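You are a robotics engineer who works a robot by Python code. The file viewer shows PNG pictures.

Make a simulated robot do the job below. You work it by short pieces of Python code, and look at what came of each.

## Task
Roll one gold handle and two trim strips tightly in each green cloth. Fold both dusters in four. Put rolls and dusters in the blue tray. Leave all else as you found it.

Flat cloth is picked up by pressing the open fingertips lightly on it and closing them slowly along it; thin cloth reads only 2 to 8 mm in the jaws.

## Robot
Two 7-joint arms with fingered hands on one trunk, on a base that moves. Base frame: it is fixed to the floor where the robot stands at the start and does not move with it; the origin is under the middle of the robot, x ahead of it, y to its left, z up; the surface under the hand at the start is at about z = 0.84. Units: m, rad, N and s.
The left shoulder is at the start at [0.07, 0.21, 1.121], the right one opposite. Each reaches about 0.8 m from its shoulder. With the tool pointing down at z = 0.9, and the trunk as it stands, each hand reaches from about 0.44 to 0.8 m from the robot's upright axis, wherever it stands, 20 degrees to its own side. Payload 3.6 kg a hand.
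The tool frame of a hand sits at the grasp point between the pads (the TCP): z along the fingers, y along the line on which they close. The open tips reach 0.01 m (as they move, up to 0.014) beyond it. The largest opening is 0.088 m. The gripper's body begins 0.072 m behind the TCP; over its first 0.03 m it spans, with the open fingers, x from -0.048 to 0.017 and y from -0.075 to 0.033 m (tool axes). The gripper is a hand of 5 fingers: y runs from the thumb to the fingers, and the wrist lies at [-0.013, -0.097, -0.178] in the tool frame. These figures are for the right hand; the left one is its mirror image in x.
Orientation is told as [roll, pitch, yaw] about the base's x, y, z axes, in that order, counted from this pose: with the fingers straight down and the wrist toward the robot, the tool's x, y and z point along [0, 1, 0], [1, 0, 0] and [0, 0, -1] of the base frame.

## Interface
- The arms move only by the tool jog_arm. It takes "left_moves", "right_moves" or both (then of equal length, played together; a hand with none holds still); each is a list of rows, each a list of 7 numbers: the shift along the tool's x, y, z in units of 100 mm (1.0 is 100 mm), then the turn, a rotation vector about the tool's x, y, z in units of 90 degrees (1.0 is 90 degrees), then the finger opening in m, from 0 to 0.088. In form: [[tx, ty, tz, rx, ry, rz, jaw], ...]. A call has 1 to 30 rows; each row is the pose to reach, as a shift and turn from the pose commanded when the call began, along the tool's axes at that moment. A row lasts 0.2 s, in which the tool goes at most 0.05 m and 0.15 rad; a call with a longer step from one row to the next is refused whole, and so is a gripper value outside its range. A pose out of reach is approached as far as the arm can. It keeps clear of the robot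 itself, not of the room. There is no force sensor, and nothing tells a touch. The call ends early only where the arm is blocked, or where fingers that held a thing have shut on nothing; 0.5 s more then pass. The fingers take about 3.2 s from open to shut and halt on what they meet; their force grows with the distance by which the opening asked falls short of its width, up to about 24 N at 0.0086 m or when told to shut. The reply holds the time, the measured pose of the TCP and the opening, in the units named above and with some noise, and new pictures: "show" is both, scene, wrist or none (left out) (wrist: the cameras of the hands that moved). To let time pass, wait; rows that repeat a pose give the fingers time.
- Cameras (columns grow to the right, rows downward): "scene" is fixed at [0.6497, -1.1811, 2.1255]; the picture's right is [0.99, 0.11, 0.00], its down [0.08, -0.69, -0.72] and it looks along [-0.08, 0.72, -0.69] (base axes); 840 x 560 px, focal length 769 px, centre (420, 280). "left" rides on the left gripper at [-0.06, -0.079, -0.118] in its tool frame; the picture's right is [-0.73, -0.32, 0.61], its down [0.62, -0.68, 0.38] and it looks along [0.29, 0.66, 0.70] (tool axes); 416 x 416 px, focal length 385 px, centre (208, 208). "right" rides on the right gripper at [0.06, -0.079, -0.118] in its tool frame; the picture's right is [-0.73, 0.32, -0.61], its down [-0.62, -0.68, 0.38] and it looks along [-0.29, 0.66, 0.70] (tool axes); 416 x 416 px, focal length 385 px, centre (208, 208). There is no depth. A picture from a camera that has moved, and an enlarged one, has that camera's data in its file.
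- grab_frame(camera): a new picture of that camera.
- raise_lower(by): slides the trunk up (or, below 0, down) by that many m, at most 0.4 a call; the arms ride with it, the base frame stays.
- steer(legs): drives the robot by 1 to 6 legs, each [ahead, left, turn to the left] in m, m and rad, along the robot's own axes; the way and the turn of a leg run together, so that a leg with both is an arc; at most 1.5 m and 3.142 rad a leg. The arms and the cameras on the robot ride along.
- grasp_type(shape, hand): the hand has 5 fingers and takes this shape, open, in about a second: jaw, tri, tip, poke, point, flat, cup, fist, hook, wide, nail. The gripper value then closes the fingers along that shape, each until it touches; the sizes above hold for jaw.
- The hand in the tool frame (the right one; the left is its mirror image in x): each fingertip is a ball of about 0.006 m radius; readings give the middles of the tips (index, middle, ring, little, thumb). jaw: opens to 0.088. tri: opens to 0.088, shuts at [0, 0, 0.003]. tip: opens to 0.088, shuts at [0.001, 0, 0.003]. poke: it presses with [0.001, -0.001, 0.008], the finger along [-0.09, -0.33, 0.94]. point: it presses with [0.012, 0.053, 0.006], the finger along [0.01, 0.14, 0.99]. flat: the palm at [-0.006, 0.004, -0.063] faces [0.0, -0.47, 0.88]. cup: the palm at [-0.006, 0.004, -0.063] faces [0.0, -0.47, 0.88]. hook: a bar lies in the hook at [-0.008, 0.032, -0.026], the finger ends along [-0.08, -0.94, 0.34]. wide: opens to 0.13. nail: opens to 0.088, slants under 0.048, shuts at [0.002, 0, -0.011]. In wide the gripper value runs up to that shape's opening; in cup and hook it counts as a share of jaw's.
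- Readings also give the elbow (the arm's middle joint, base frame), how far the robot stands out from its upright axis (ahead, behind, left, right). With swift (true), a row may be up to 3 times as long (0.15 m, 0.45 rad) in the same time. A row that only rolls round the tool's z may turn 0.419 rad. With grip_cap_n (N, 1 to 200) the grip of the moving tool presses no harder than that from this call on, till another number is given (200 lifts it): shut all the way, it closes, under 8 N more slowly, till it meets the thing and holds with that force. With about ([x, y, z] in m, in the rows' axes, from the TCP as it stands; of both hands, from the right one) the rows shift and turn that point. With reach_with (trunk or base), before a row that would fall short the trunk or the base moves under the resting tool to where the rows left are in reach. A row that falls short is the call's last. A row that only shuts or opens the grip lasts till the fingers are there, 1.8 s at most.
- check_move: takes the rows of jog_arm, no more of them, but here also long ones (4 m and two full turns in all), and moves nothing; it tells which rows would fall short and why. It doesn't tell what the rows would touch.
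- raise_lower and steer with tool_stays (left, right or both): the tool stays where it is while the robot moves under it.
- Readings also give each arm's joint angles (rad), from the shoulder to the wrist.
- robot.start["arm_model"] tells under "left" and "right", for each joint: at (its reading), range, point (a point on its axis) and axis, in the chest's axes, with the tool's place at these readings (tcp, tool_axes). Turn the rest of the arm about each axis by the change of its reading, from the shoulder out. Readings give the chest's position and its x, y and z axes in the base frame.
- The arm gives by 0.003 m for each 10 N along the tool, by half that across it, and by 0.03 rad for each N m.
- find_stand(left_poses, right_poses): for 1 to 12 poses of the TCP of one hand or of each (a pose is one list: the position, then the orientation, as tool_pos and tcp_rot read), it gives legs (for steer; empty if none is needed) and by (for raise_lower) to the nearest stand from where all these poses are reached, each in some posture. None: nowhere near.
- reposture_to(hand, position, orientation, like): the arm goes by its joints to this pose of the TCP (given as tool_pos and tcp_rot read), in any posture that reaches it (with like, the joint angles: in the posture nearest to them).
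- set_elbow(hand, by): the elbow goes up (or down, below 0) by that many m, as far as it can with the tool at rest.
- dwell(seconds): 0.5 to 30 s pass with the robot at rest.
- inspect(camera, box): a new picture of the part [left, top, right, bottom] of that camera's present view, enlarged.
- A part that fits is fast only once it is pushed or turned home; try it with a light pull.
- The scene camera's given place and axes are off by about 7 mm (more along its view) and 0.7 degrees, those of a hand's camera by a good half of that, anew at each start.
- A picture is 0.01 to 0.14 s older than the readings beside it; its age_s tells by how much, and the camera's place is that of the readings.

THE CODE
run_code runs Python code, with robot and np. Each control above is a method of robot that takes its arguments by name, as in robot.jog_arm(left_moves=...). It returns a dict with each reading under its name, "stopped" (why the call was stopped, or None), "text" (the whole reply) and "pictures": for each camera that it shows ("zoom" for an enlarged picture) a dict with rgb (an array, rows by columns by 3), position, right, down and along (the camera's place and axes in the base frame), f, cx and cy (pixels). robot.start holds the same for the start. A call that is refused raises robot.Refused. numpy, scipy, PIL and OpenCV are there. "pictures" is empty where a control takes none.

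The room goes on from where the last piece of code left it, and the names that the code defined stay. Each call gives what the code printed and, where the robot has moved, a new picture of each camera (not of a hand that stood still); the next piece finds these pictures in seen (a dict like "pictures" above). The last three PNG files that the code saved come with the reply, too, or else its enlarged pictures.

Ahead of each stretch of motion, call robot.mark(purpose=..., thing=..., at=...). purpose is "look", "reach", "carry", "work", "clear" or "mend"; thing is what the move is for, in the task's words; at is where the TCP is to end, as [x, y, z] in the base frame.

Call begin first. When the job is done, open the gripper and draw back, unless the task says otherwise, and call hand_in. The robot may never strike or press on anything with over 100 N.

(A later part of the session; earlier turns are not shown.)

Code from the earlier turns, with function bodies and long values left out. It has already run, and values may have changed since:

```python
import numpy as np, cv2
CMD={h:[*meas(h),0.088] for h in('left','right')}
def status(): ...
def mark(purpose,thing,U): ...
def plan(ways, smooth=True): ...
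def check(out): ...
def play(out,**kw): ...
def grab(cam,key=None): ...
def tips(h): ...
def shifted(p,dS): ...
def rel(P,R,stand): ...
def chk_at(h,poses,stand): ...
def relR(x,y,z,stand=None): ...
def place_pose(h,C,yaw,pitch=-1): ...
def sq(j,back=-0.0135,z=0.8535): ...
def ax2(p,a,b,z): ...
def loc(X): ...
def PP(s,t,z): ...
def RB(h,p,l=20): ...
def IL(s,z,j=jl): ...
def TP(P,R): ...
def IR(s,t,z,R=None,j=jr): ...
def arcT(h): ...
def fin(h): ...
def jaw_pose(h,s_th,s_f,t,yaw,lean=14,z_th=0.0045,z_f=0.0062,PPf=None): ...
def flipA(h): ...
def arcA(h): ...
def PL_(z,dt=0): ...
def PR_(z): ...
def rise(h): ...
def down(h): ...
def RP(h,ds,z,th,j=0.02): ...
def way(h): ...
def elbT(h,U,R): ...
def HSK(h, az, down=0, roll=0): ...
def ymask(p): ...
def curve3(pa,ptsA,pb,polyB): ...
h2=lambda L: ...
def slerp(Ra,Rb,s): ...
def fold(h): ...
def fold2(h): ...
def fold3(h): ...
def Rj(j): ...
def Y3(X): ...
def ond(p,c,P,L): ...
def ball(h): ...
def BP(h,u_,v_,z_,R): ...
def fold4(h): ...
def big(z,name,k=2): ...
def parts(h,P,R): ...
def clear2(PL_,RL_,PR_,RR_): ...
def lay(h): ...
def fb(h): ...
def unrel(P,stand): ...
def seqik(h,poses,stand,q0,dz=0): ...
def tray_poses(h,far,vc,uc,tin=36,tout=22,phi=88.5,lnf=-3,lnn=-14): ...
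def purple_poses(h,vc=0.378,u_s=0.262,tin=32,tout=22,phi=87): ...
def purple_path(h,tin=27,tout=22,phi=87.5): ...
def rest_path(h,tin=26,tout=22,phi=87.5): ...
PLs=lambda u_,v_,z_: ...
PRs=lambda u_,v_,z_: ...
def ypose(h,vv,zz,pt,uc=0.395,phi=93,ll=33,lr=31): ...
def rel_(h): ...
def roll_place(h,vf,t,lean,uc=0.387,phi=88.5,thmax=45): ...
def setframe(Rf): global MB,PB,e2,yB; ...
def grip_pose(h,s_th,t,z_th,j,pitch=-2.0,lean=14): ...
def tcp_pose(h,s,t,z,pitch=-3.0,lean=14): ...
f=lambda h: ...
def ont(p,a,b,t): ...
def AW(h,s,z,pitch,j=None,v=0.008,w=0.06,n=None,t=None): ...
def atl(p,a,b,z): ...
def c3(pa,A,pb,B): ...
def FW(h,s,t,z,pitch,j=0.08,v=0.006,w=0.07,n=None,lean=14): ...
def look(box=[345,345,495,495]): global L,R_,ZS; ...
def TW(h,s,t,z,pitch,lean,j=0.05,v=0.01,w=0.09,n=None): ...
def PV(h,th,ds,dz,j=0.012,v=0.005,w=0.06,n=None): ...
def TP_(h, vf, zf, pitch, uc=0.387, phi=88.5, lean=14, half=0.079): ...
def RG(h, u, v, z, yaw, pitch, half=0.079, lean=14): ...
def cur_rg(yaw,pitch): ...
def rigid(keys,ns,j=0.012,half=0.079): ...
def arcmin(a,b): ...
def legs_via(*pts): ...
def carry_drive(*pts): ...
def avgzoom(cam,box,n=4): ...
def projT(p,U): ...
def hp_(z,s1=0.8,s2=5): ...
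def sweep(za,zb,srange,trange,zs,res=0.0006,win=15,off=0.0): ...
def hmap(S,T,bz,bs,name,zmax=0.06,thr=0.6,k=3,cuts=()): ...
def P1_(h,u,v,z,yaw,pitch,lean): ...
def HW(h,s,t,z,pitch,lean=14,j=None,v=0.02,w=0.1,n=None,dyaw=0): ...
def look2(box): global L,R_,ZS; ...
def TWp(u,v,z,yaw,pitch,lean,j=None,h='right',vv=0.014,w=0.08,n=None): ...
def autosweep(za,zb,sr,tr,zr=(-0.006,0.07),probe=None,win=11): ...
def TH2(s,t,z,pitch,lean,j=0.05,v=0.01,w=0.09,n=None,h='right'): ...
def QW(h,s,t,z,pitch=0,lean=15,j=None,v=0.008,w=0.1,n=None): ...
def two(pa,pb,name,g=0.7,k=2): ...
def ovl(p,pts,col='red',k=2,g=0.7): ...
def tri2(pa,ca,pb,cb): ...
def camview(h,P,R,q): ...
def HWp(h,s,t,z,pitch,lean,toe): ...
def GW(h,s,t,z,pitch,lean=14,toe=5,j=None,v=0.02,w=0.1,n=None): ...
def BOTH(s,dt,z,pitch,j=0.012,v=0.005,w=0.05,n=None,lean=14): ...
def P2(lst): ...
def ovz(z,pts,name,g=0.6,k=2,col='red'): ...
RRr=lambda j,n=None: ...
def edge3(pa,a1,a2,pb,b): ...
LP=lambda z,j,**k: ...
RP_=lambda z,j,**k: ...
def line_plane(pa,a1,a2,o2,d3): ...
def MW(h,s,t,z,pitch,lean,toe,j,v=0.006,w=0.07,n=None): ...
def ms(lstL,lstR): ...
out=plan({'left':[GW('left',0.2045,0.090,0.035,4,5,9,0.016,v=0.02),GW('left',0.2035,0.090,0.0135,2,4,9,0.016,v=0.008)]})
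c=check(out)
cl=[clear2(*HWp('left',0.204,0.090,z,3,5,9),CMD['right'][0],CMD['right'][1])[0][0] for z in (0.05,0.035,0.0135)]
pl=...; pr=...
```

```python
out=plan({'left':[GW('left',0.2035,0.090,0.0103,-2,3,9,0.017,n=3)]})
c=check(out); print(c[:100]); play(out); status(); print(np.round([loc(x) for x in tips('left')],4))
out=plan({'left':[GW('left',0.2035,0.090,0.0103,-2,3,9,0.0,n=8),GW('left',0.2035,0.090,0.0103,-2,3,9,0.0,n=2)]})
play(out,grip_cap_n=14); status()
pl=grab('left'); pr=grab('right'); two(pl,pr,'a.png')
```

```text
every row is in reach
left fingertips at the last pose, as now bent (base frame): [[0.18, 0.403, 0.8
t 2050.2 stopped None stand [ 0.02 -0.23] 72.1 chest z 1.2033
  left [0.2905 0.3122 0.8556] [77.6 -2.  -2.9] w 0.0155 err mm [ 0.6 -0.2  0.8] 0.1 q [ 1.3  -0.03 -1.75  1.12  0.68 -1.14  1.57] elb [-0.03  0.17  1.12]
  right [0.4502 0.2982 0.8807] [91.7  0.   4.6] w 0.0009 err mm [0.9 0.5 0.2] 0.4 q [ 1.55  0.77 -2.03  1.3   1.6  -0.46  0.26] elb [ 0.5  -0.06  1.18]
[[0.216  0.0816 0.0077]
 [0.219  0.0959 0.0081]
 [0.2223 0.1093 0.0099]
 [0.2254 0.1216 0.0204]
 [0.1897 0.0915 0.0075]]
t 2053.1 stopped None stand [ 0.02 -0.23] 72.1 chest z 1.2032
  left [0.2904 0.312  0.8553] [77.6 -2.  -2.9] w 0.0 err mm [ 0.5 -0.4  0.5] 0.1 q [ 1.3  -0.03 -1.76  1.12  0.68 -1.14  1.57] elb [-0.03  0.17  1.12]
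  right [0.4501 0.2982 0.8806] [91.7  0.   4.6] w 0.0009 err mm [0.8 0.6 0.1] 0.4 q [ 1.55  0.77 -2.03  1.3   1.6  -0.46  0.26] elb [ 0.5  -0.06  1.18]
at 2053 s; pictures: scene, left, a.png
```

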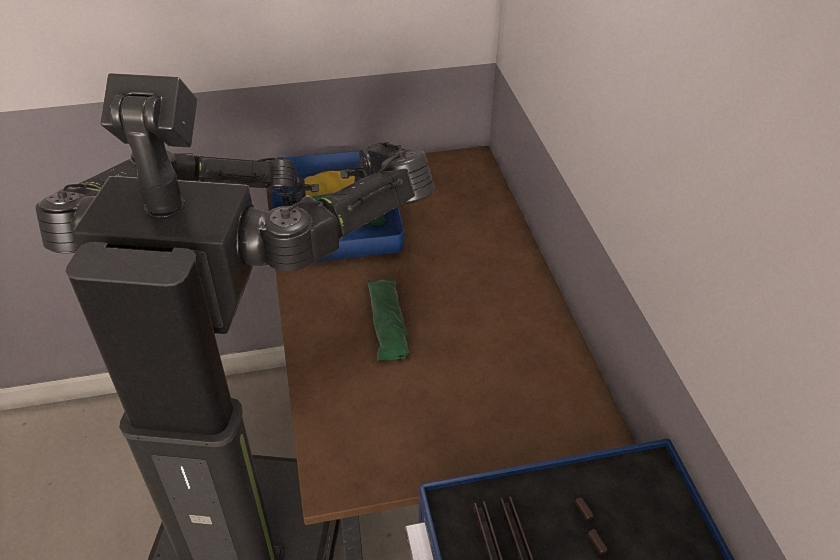

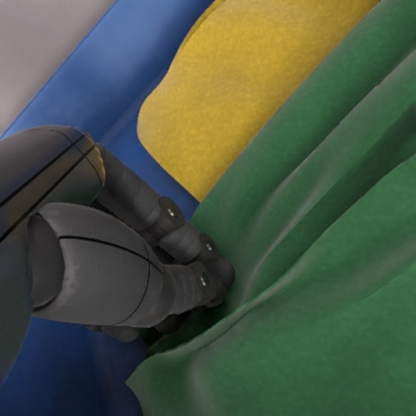

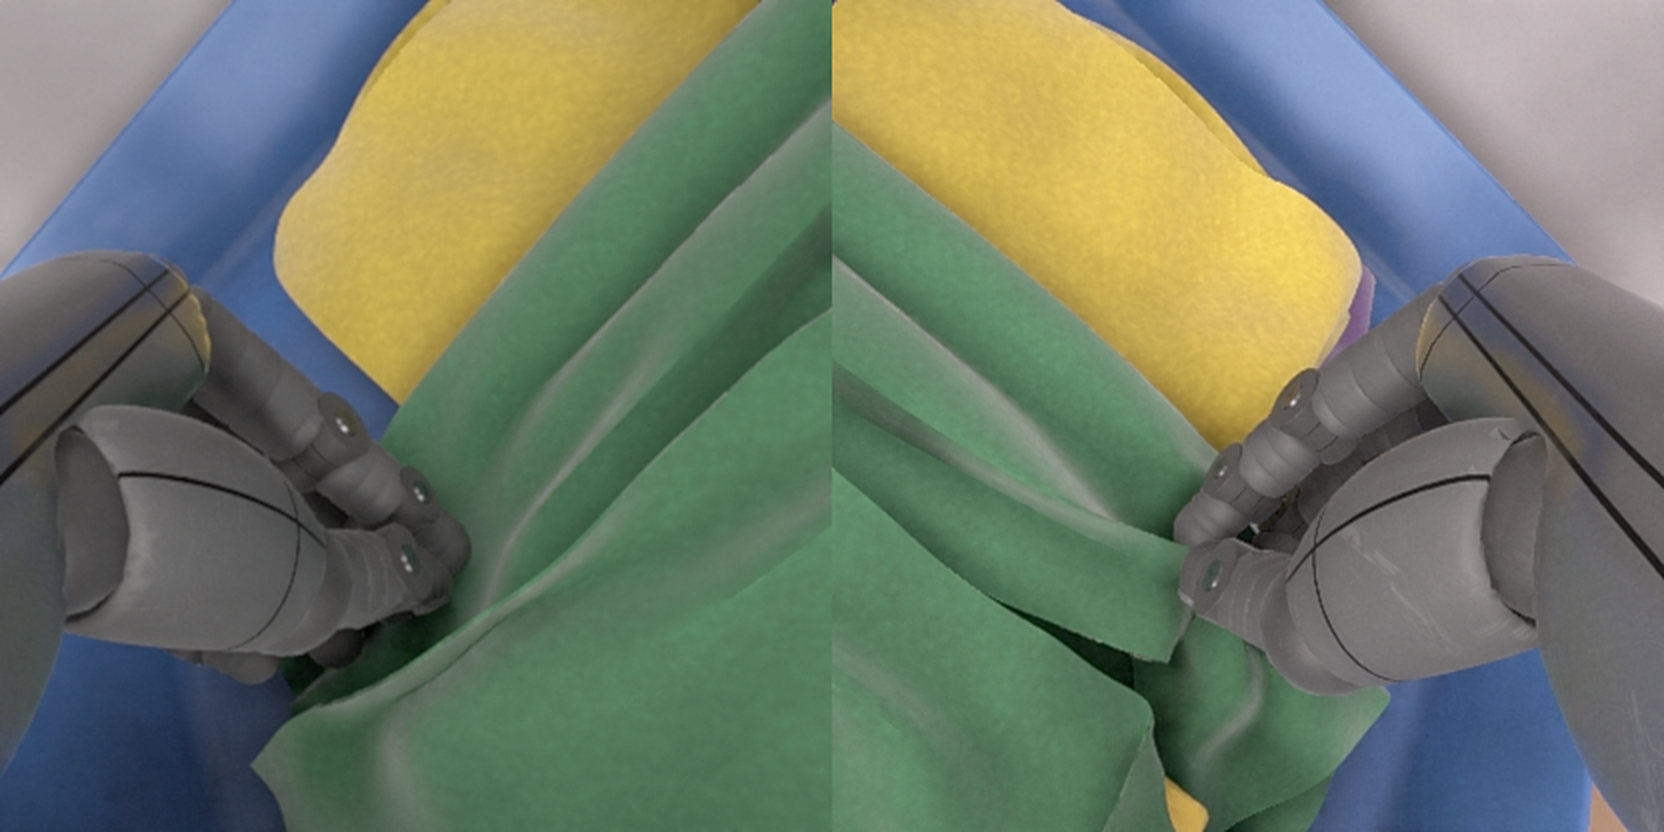

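```python
mark('mend','outer edge of the green cloth',PP(0.2,0.075,0.05))
lst=[(GW('left',0.2045,0.090,0.018,-1,3,9,0.0,v=0.015),GW('right',0.201,-0.070,0.045,0,6,6,0.0,v=0.015)),
     (GW('left',0.203,0.080,0.048,3,8,10,0.02,v=0.025),GW('right',0.212,-0.072,0.072,3,12,8,0.0,v=0.025))]
out=P2(lst); c=check(out); print(c[:100])
cl=[clear2(a['p'],a['R'],b['p'],b['R'])[0][0] for a,b in lst]; print(cl)
if c.startswith('every row') and min(cl)>0.077:
    play(out); status()
    pl=grab('left'); pr=grab('right'); two(pl,pr,'a.png')
```

```text
every row is in reach
left fingertips at the last pose, as now bent (base frame): [[0.191, 0.394, 0.
[0.087, 0.103]
t 2054.3 stopped None stand [ 0.02 -0.23] 72.1 chest z 1.2032
  left [0.3    0.3113 0.8925] [76.7  2.9 -8.2] w 0.0201 err mm [ 0.2  0.  -0. ] 0.2 q [ 1.33  0.01 -1.65  1.15  0.8  -1.13  1.48] elb [-0.04  0.18  1.13]
  right [0.4527 0.312  0.9164] [94.5  2.8 11.8] w 0.0006 err mm [ 0.6  0.5 -0.1] 0.3 q [ 1.5   0.74 -1.83  1.13  1.93 -0.68 -0.1 ] elb [ 0.49 -0.06  1.18]
at 2054 s; pictures: scene, right, left, a.png
```

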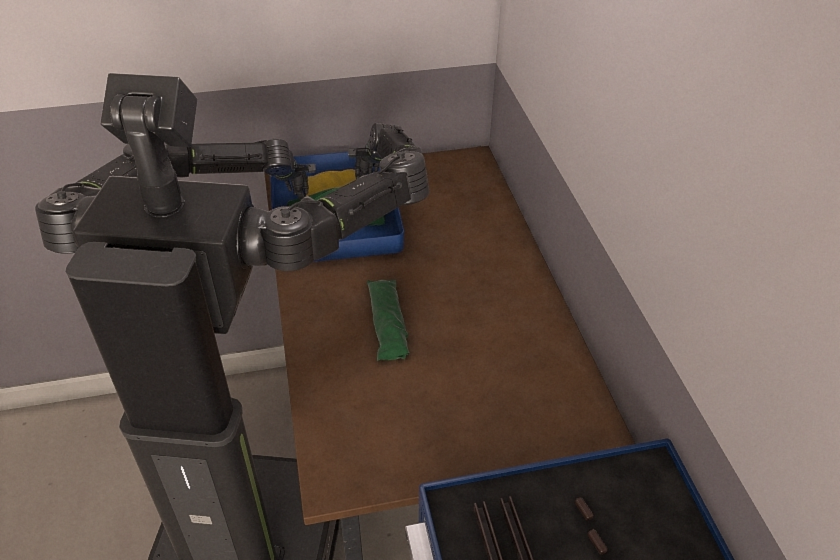

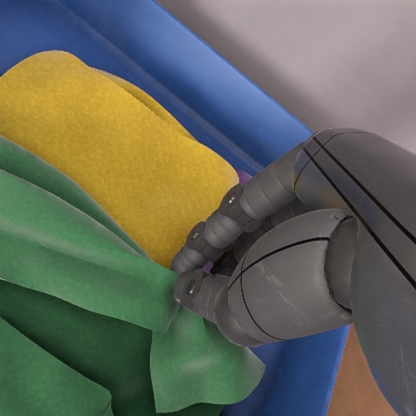

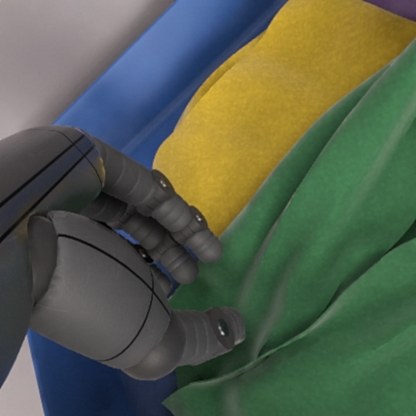

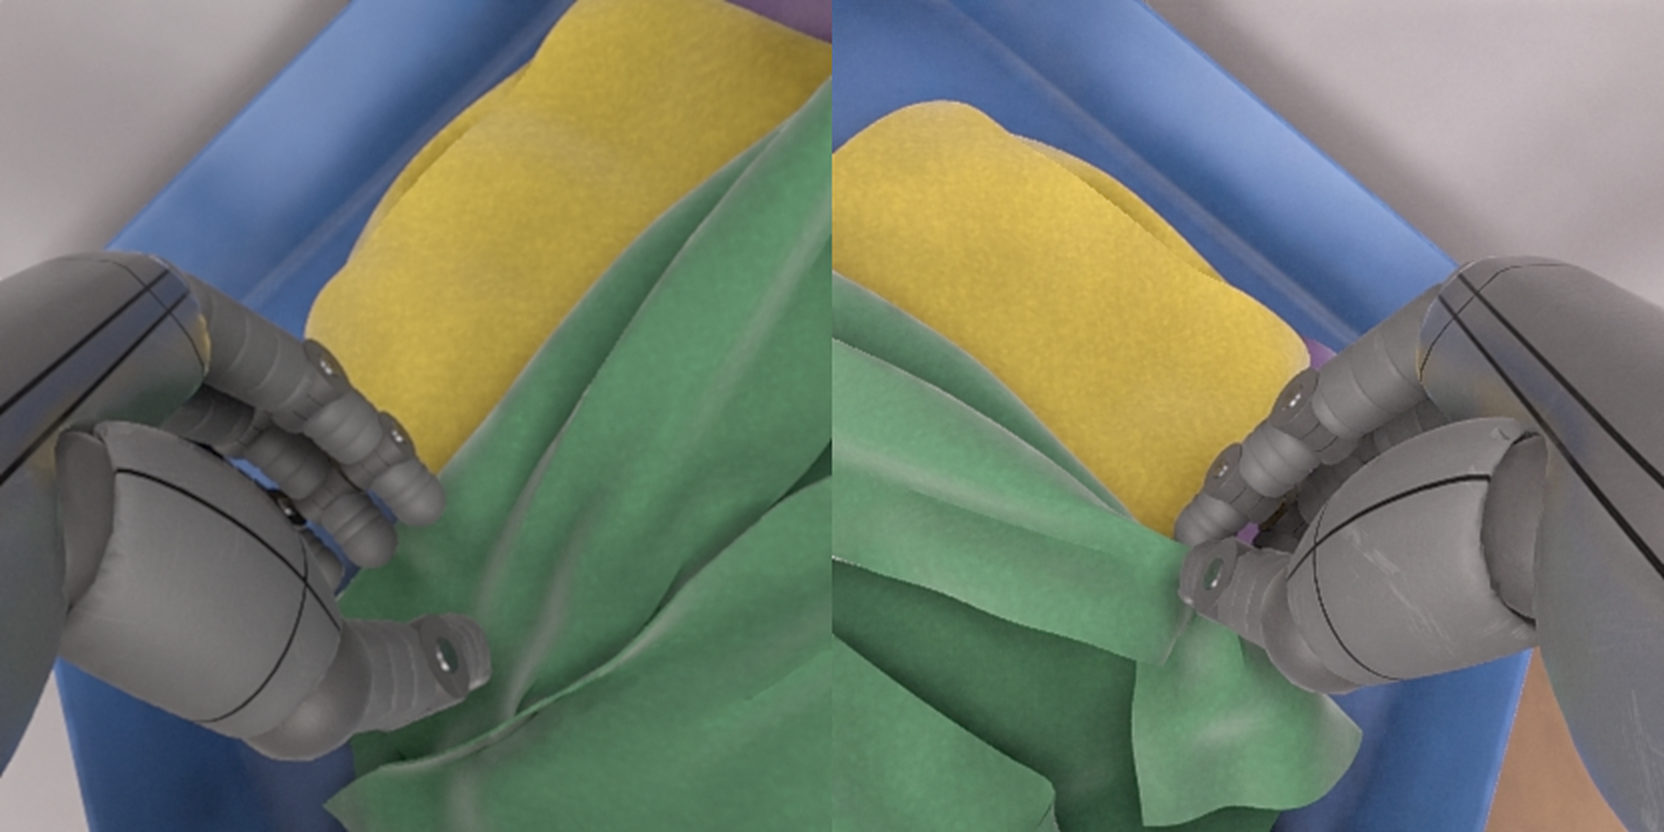

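```python
za=avgzoom('left',[196,130,416,350],3); zb=avgzoom('right',[0,120,200,320],3)
r=autosweep(za,zb,(0.15,0.26),(-0.04,0.09),zr=(0.0,0.07))
hmap(*r,'a.png',zmax=0.06,thr=0.5,k=3,cuts=(0.06,0.04,0.02,0.0))
ms([('edge',(830,440),0.045),('edge',(690,575),0.025),('edge',(660,610),0.02),('ridge',(530,690),0.018),('ridge',(560,570),0.02),('ridge',(600,490),0.025),('ridge2',(490,590),0.012),('ridge2',(560,435),0.018),('ridge2',(660,280),0.025),('fold',(440,475),0.012),('fold',(600,280),0.015)],[])
```

```text
match [0 0]
L edge [0.1703 0.0111 0.045 ]
L edge [0.1755 0.0416 0.025 ]
L edge [0.1758 0.0502 0.02  ]
L ridge [0.1814 0.081  0.018 ]
L ridge [0.1958 0.0604 0.02  ]
L ridge [0.2011 0.0427 0.025 ]
L ridge2 [0.2073 0.0765 0.012 ]
L ridge2 [0.2222 0.0402 0.018 ]
L ridge2 [ 0.231  -0.0009  0.025 ]
L fold [0.2413 0.0693 0.012 ]
L fold [0.251  0.0048 0.015 ]
at 2057 s; pictures: a.png
```

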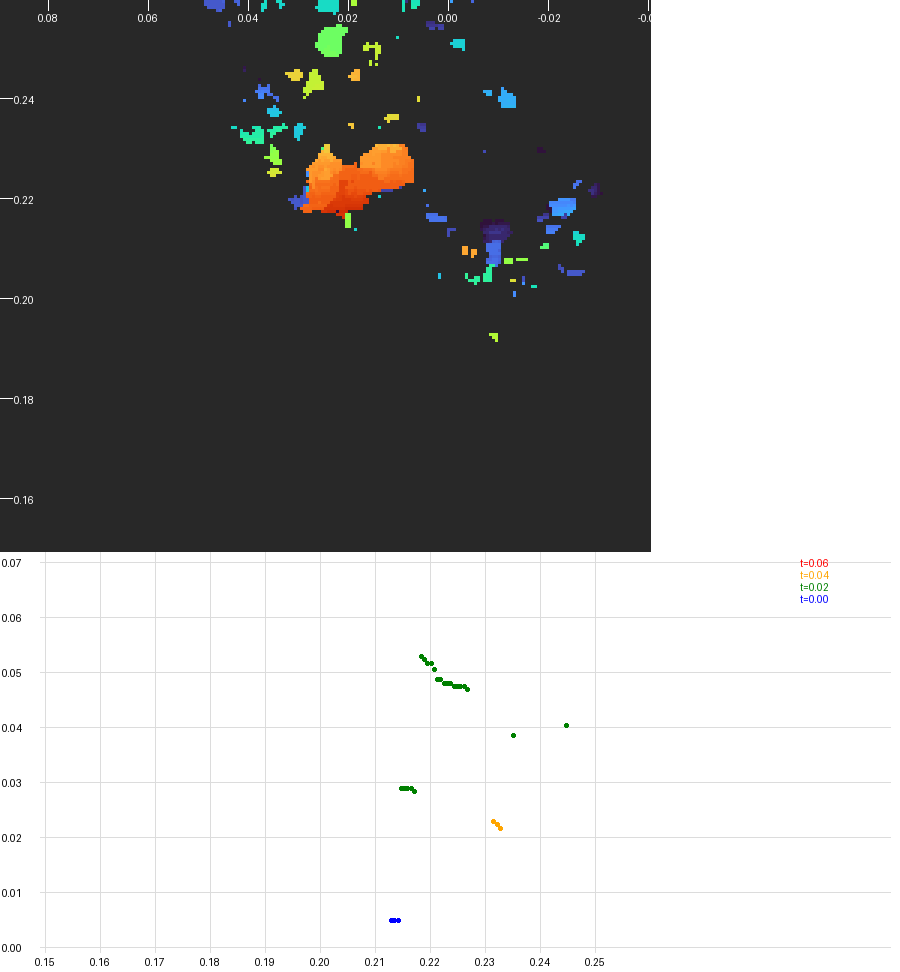

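```python
zl1=avgzoom('left',[216,190,416,390],3)
mark('reach','outer edge of the green cloth',PP(0.2,0.056,0.048))
w=GW('left',0.200,0.056,0.048,3,12,11,0.022,v=0.025)
cl=clear2(w['p'],w['R'],CMD['right'][0],CMD['right'][1])[0][0]; print(cl, clear2(*HWp('left',0.2,0.056,0.02,-1,8,12),CMD['right'][0],CMD['right'][1])[0])
out=plan({'left':[w]}); c=check(out); print(c[:60])
if c.startswith('every row') and cl>0.077:
    play(out); status()
    pl=grab('left'); pr=grab('right'); two(pl,pr,'a.png')
    zl2=avgzoom('left',[176,210,376,410],3)
    rl=autosweep(zl1,zl2,(0.16,0.25),(0.01,0.10),zr=(0.0,0.05))
    hmap(*rl,'b.png',zmax=0.05,thr=0.5,k=3,cuts=(0.07,0.06,0.05,0.04))
```

```text
0.089 (0.102, 'cam', 'cam')
every row is in reach
left fingertips at the last pose, as n
t 2057.4 stopped None stand [ 0.02 -0.23] 72.1 chest z 1.2032
  left [0.3238 0.3067 0.8924] [ 75.6   3.  -11.9] w 0.022 err mm [ 0.1 -0.2 -0.1] 0.2 q [ 1.31 -0.03 -1.62  1.08  0.8  -1.07  1.47] elb [-0.03  0.17  1.12]
  right [0.4531 0.312  0.9161] [94.4  2.8 11.7] w 0.0006 err mm [ 1.   0.4 -0.4] 0.4 q [ 1.5   0.74 -1.83  1.13  1.92 -0.68 -0.1 ] elb [ 0.49 -0.06  1.18]
match [ 0.758 -0.   ]
at 2058 s; pictures: scene, left, a.png, b.png
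```

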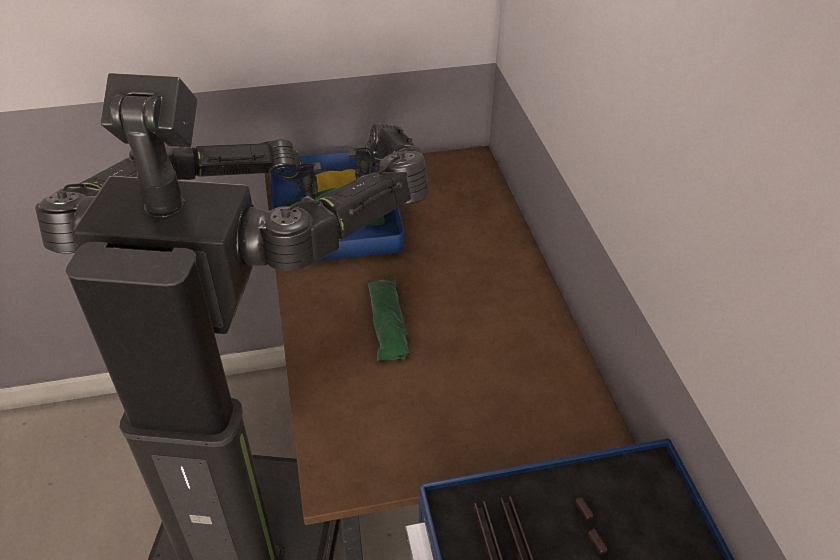

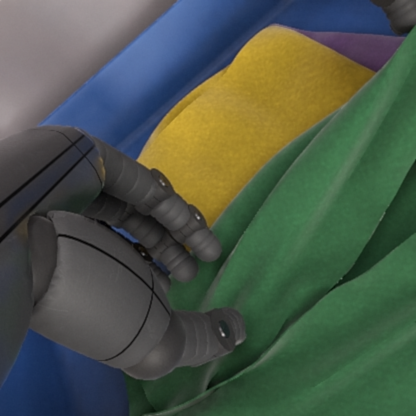

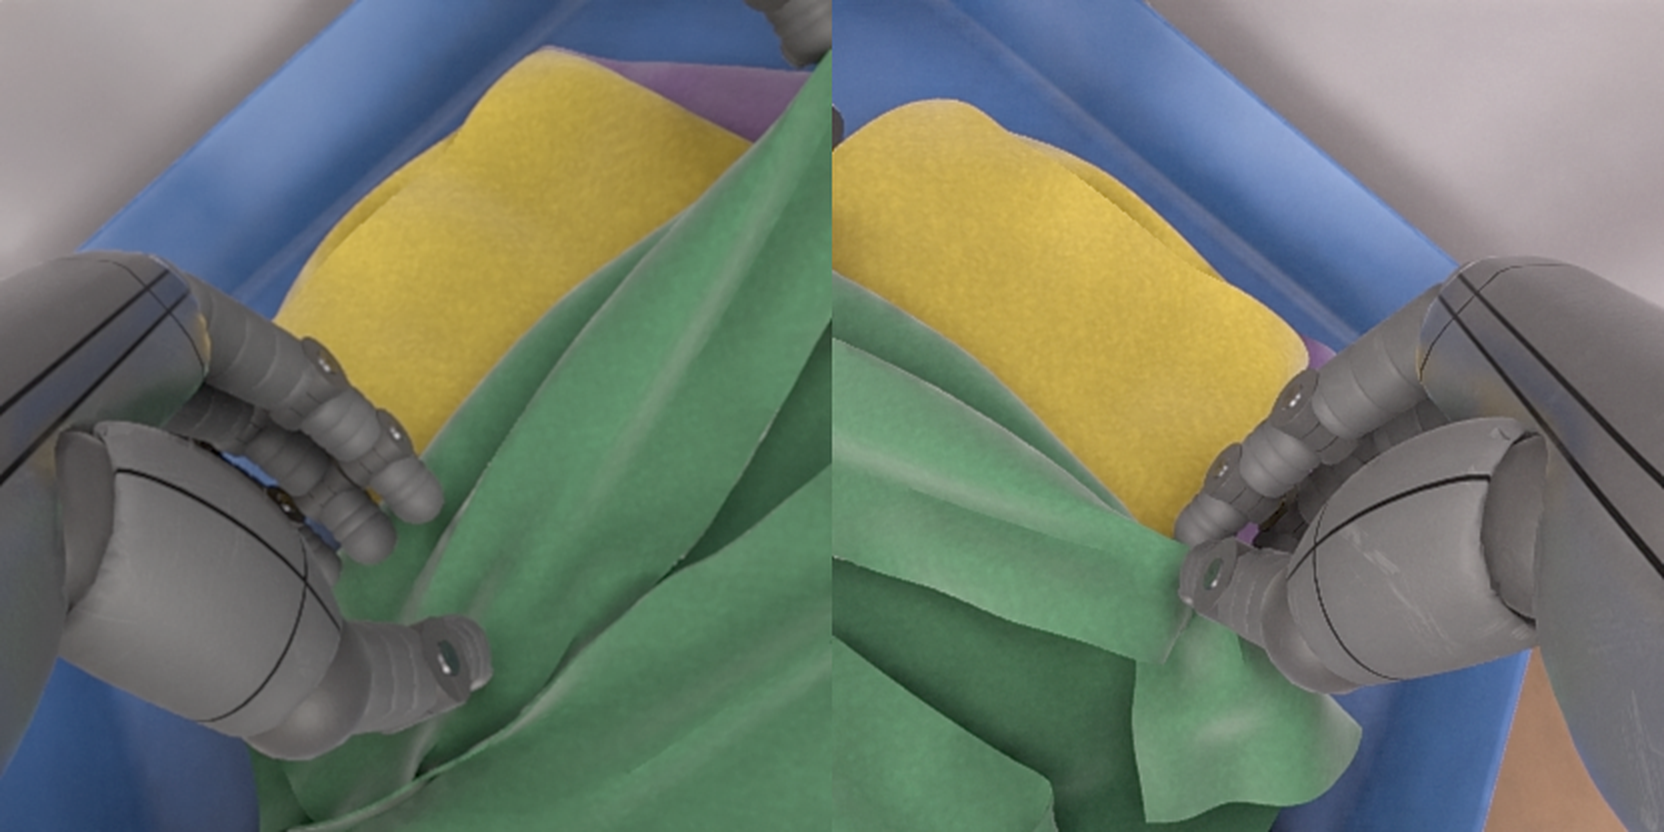

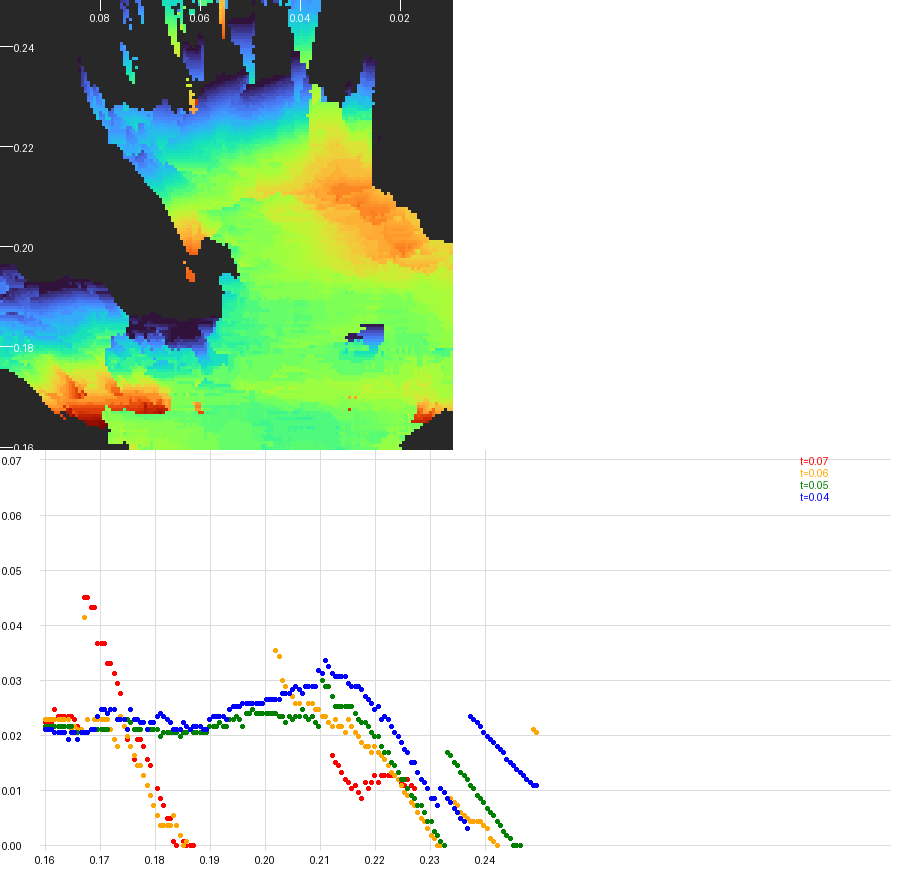

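```python
mark('reach','outer edge of the green cloth',PP(0.2025,0.05,0.0205))
out=plan({'left':[GW('left',0.2025,0.051,0.034,0,8,11,0.022,v=0.02),GW('left',0.2025,0.050,0.0205,-2,6,11,0.022,v=0.008)]})
c=check(out); print(c[:60])
cl=[clear2(*HWp('left',0.2025,0.05,z,-1,7,11),CMD['right'][0],CMD['right'][1])[0][0] for z in (0.034,0.0205)]; print(cl)
if c.startswith('every row') and min(cl)>0.077:
    play(out); status(); print(np.round([loc(x) for x in tips('left')],4))
    pl=grab('left'); pr=grab('right'); two(pl,pr,'a.png')
```

```text
every row is in reach
left fingertips at the last pose, as n
[0.086, 0.094]
t 2059.2 stopped None stand [ 0.02 -0.23] 72.1 chest z 1.2032
  left [0.3301 0.3092 0.8652] [75.7 -2.  -6.1] w 0.022 err mm [0.3 0.2 0.2] 0.1 q [ 1.25 -0.12 -1.65  0.97  0.65 -1.09  1.48] elb [-0.01  0.15  1.11]
  right [0.4528 0.3121 0.9162] [94.4  2.8 11.7] w 0.0006 err mm [ 0.8  0.6 -0.3] 0.4 q [ 1.5   0.74 -1.83  1.13  1.92 -0.68 -0.1 ] elb [ 0.49 -0.06  1.18]
[[0.2184 0.0413 0.0193]
 [0.2215 0.0557 0.0173]
 [0.223  0.069  0.0193]
 [0.2281 0.0827 0.0268]
 [0.1859 0.0529 0.0181]]
at 2059 s; pictures: scene, left, a.png
```

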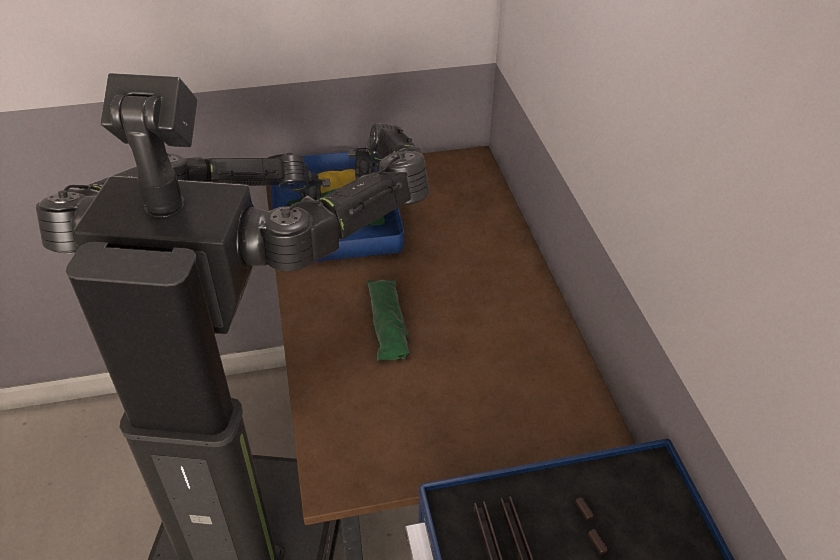

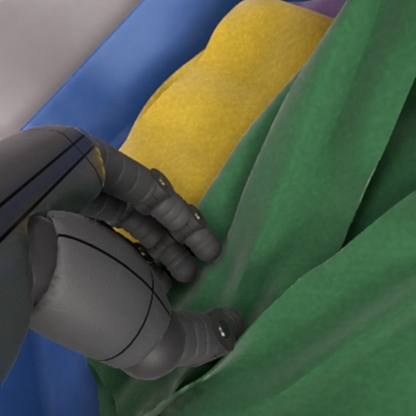

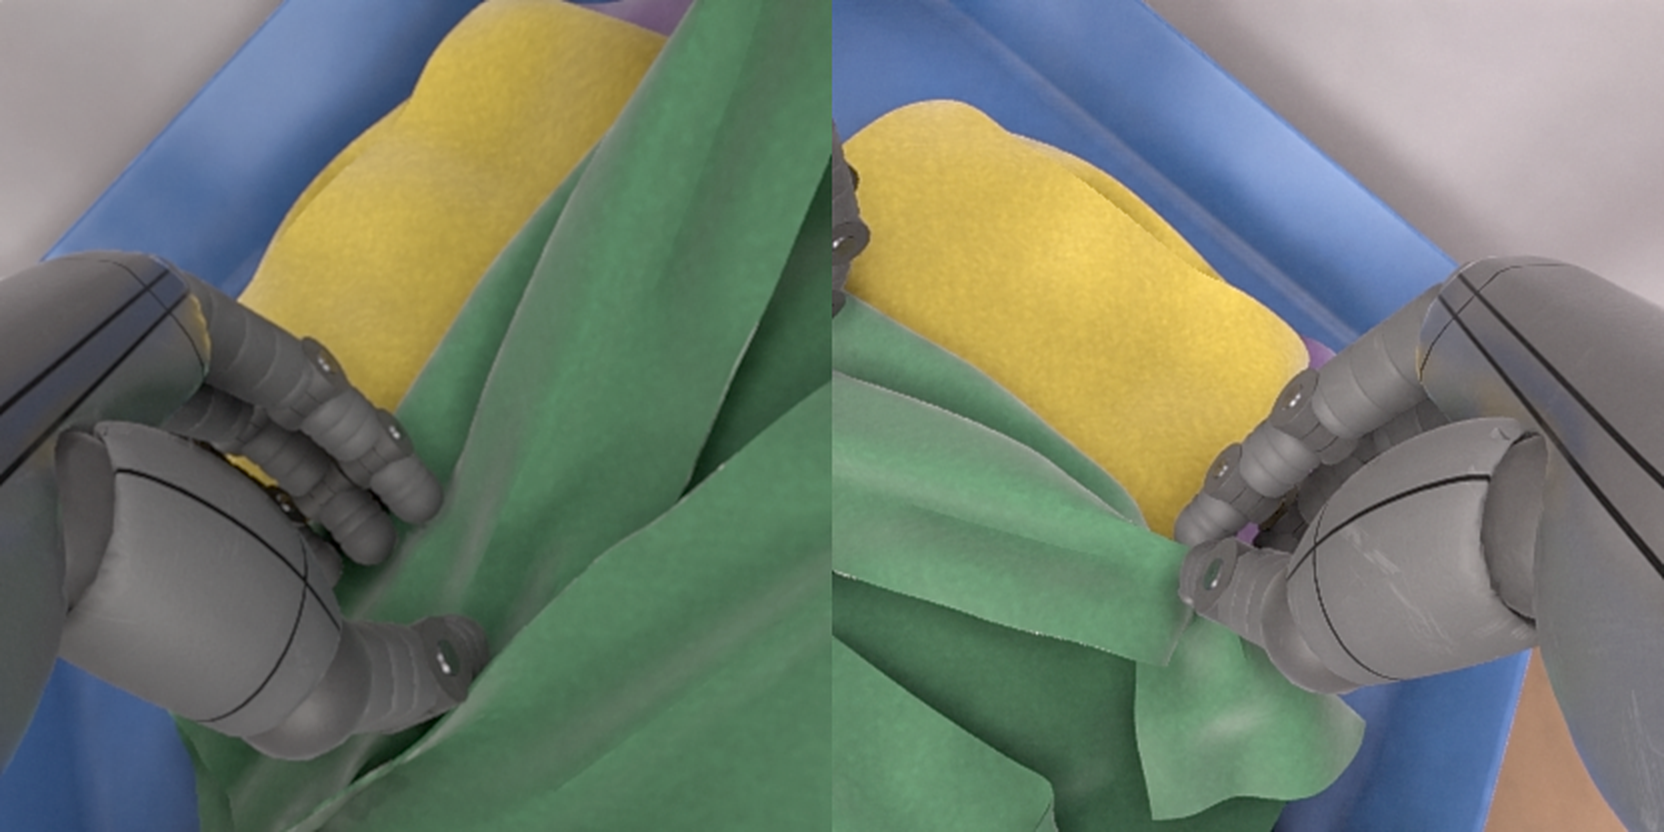

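```python
out=plan({'left':[GW('left',0.2025,0.050,0.017,-2,5,11,0.022,n=2),GW('left',0.2025,0.050,0.017,-2,5,11,0.0,n=9),GW('left',0.2025,0.050,0.017,-2,5,11,0.0,n=2)]})
c=check(out); print(c[:60]); play(out,grip_cap_n=14); status()
pl=grab('left'); pr=grab('right'); two(pl,pr,'a.png')
```

```text
every row is in reach
left fingertips at the last pose, as n
t 2064.8 stopped None stand [ 0.02 -0.23] 72.1 chest z 1.2032
  left [0.3301 0.3087 0.8616] [75.7 -2.  -5. ] w 0.0056 err mm [ 0.4 -0.3  0.1] 0.0 q [ 1.25 -0.14 -1.66  0.94  0.65 -1.09  1.46] elb [-0.    0.15  1.11]
  right [0.4529 0.312  0.9162] [94.4  2.8 11.7] w 0.0006 err mm [ 0.8  0.5 -0.3] 0.4 q [ 1.5   0.74 -1.83  1.13  1.92 -0.68 -0.1 ] elb [ 0.49 -0.06  1.18]
at 2065 s; pictures: scene, left, a.png
```

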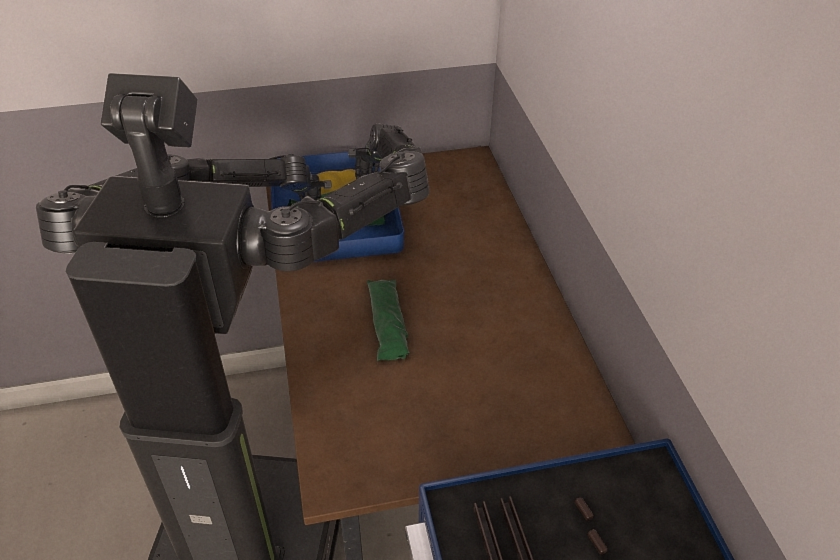

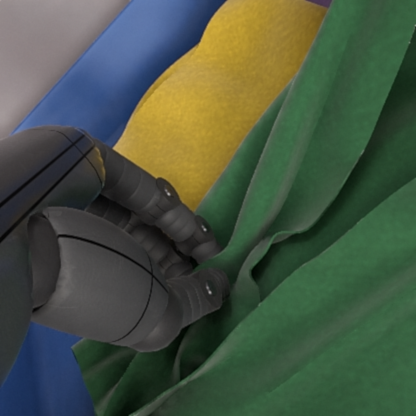

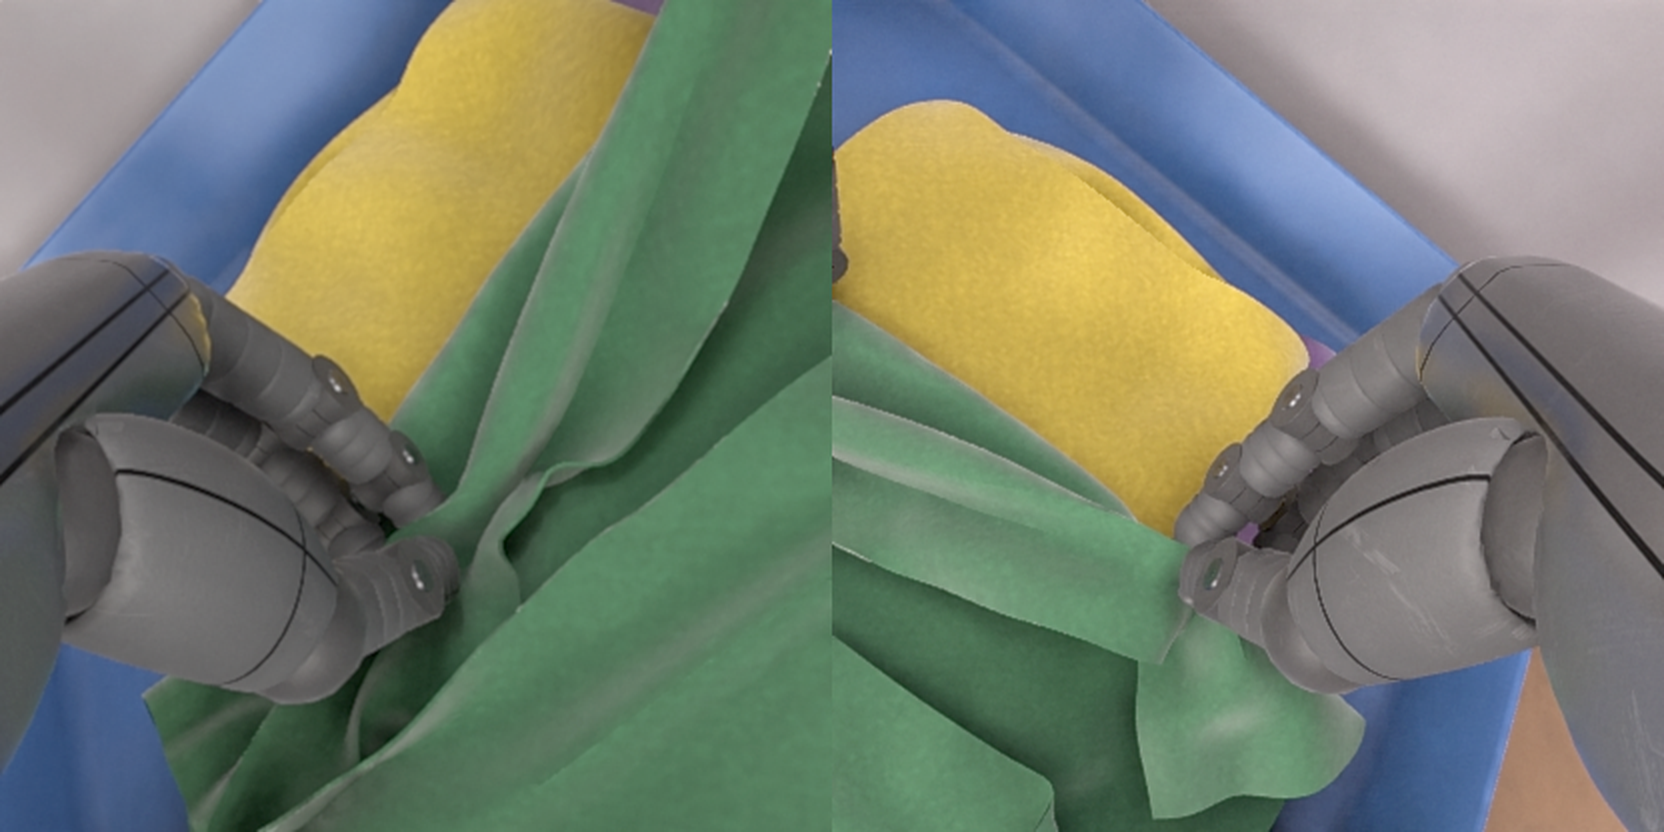

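```python
mark('work','green cloth: lift its outer edge',PP(0.212,0.0,0.075))
lst=[(GW('left',0.207,0.052,0.04,0,12,11,0.0,v=0.015),GW('right',0.212,-0.073,0.074,3,15,9,0.0,v=0.015)),
     (GW('left',0.212,0.055,0.072,3,17,11,0.0,v=0.02),GW('right',0.212,-0.074,0.076,3,17,10,0.0,v=0.02))]
out=P2(lst); c=check(out); print(c[:60])
cl=[clear2(a['p'],a['R'],b['p'],b['R'])[0][0] for a,b in lst]; print(cl)
if c.startswith('every row') and min(cl)>0.077:
    play(out); status()
    pl=grab('left'); pr=grab('right'); two(pl,pr,'a.png')
```

```text
every row is in reach
left fingertips at the last pose, as n
[0.1, 0.11]
t 2066.2 stopped None stand [ 0.02 -0.23] 72.1 chest z 1.2032
  left [0.3257 0.3186 0.9165] [ 75.7   2.8 -16.9] w 0.0053 err mm [ 0.4 -0.2  0. ] 0.2 q [ 1.29  0.02 -1.51  1.12  0.77 -1.06  1.44] elb [-0.04  0.17  1.12]
  right [0.4549 0.3116 0.9201] [96.5  3.1 17.1] w 0.0006 err mm [ 0.8  0.2 -0.4] 0.2 q [ 1.44  0.72 -1.72  1.02  2.06 -0.78 -0.26] elb [ 0.49 -0.05  1.17]
at 2066 s; pictures: scene, right, left, a.png
```

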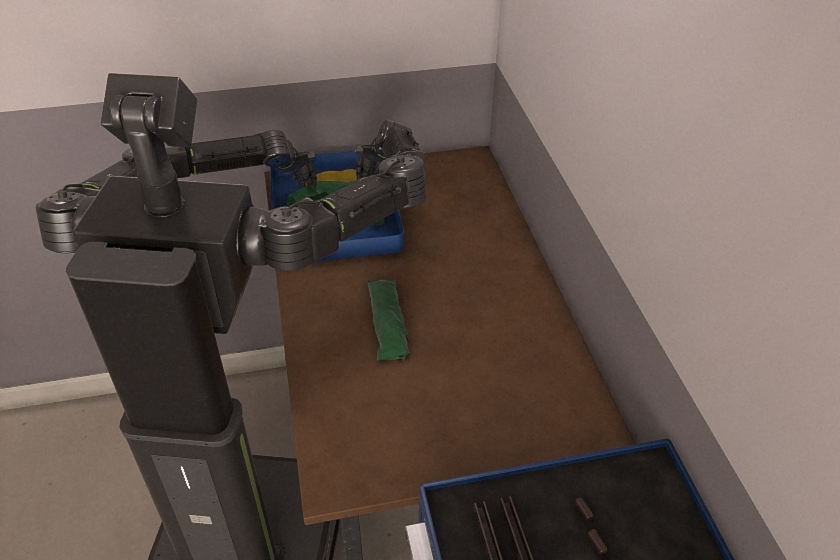

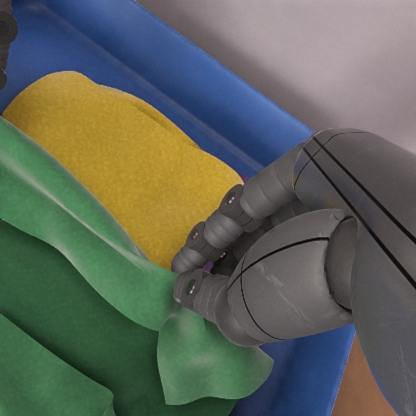

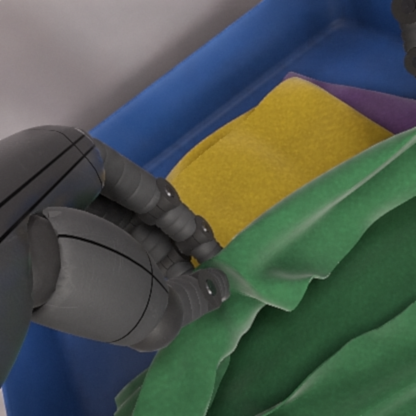

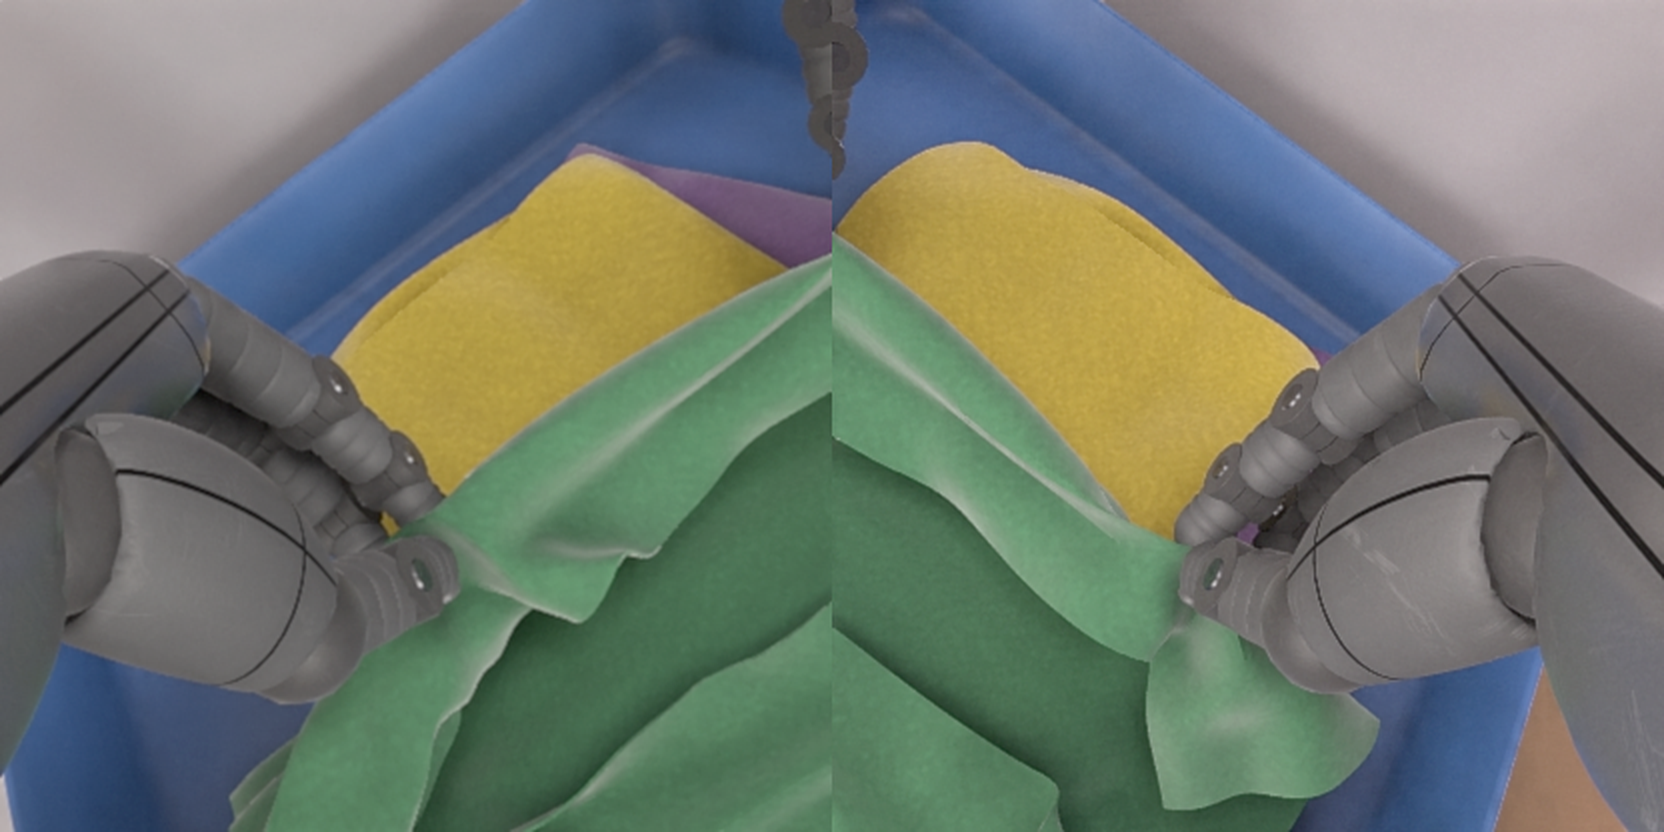

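```python
mark('work','green cloth: wrap its outer part over the bars',PP(0.082,-0.009,0.07))
def OB(s,z,pitch=3,j=0.0,v=0.03,n=None,lean=17,dt=0.0,ds=0.0):
    return (GW('left',s+ds,0.055+dt,z,pitch,lean,11,j,v=v,n=n),GW('right',s-ds,-0.074+dt,z,pitch,lean,10,j,v=v,n=n))
lst=[OB(0.198,0.108,6),OB(0.168,0.126,8),OB(0.132,0.122,8,ds=0.002),OB(0.102,0.100,5,ds=0.003),OB(0.083,0.070,2,ds=0.004,v=0.02)]
out=P2(lst); c=check(out); print(c[:60])
cl=[clear2(a['p'],a['R'],b['p'],b['R'])[0][0] for a,b in lst]; print(cl)
if c.startswith('every row') and min(cl)>0.077:
    play(out); status()
    pl=grab('left'); pr=grab('right'); two(pl,pr,'a.png')
else: print(c)
```

```text
every row is in reach
left fingertips at the last pose, as n
[0.108, 0.106, 0.106, 0.109, 0.111]
t 2068.8 stopped None stand [ 0.02 -0.23] 72.1 chest z 1.203
  left [0.3179 0.1937 0.9148] [ 75.7   2.1 -17.2] w 0.0053 err mm [-0.2 -0.3  0.3] 0.2 q [ 1.37  0.05 -1.73  1.59  0.69 -1.25  1.92] elb [-0.05  0.18  1.14]
  right [0.4473 0.179  0.9143] [96.5  2.1 16.7] w 0.0006 err mm [ 0.9  0.4 -0.2] 0.4 q [ 1.57  1.17 -1.94  1.69  1.85 -0.58 -0.02] elb [ 0.54 -0.18  1.19]
at 2069 s; pictures: scene, right, left, a.png
```

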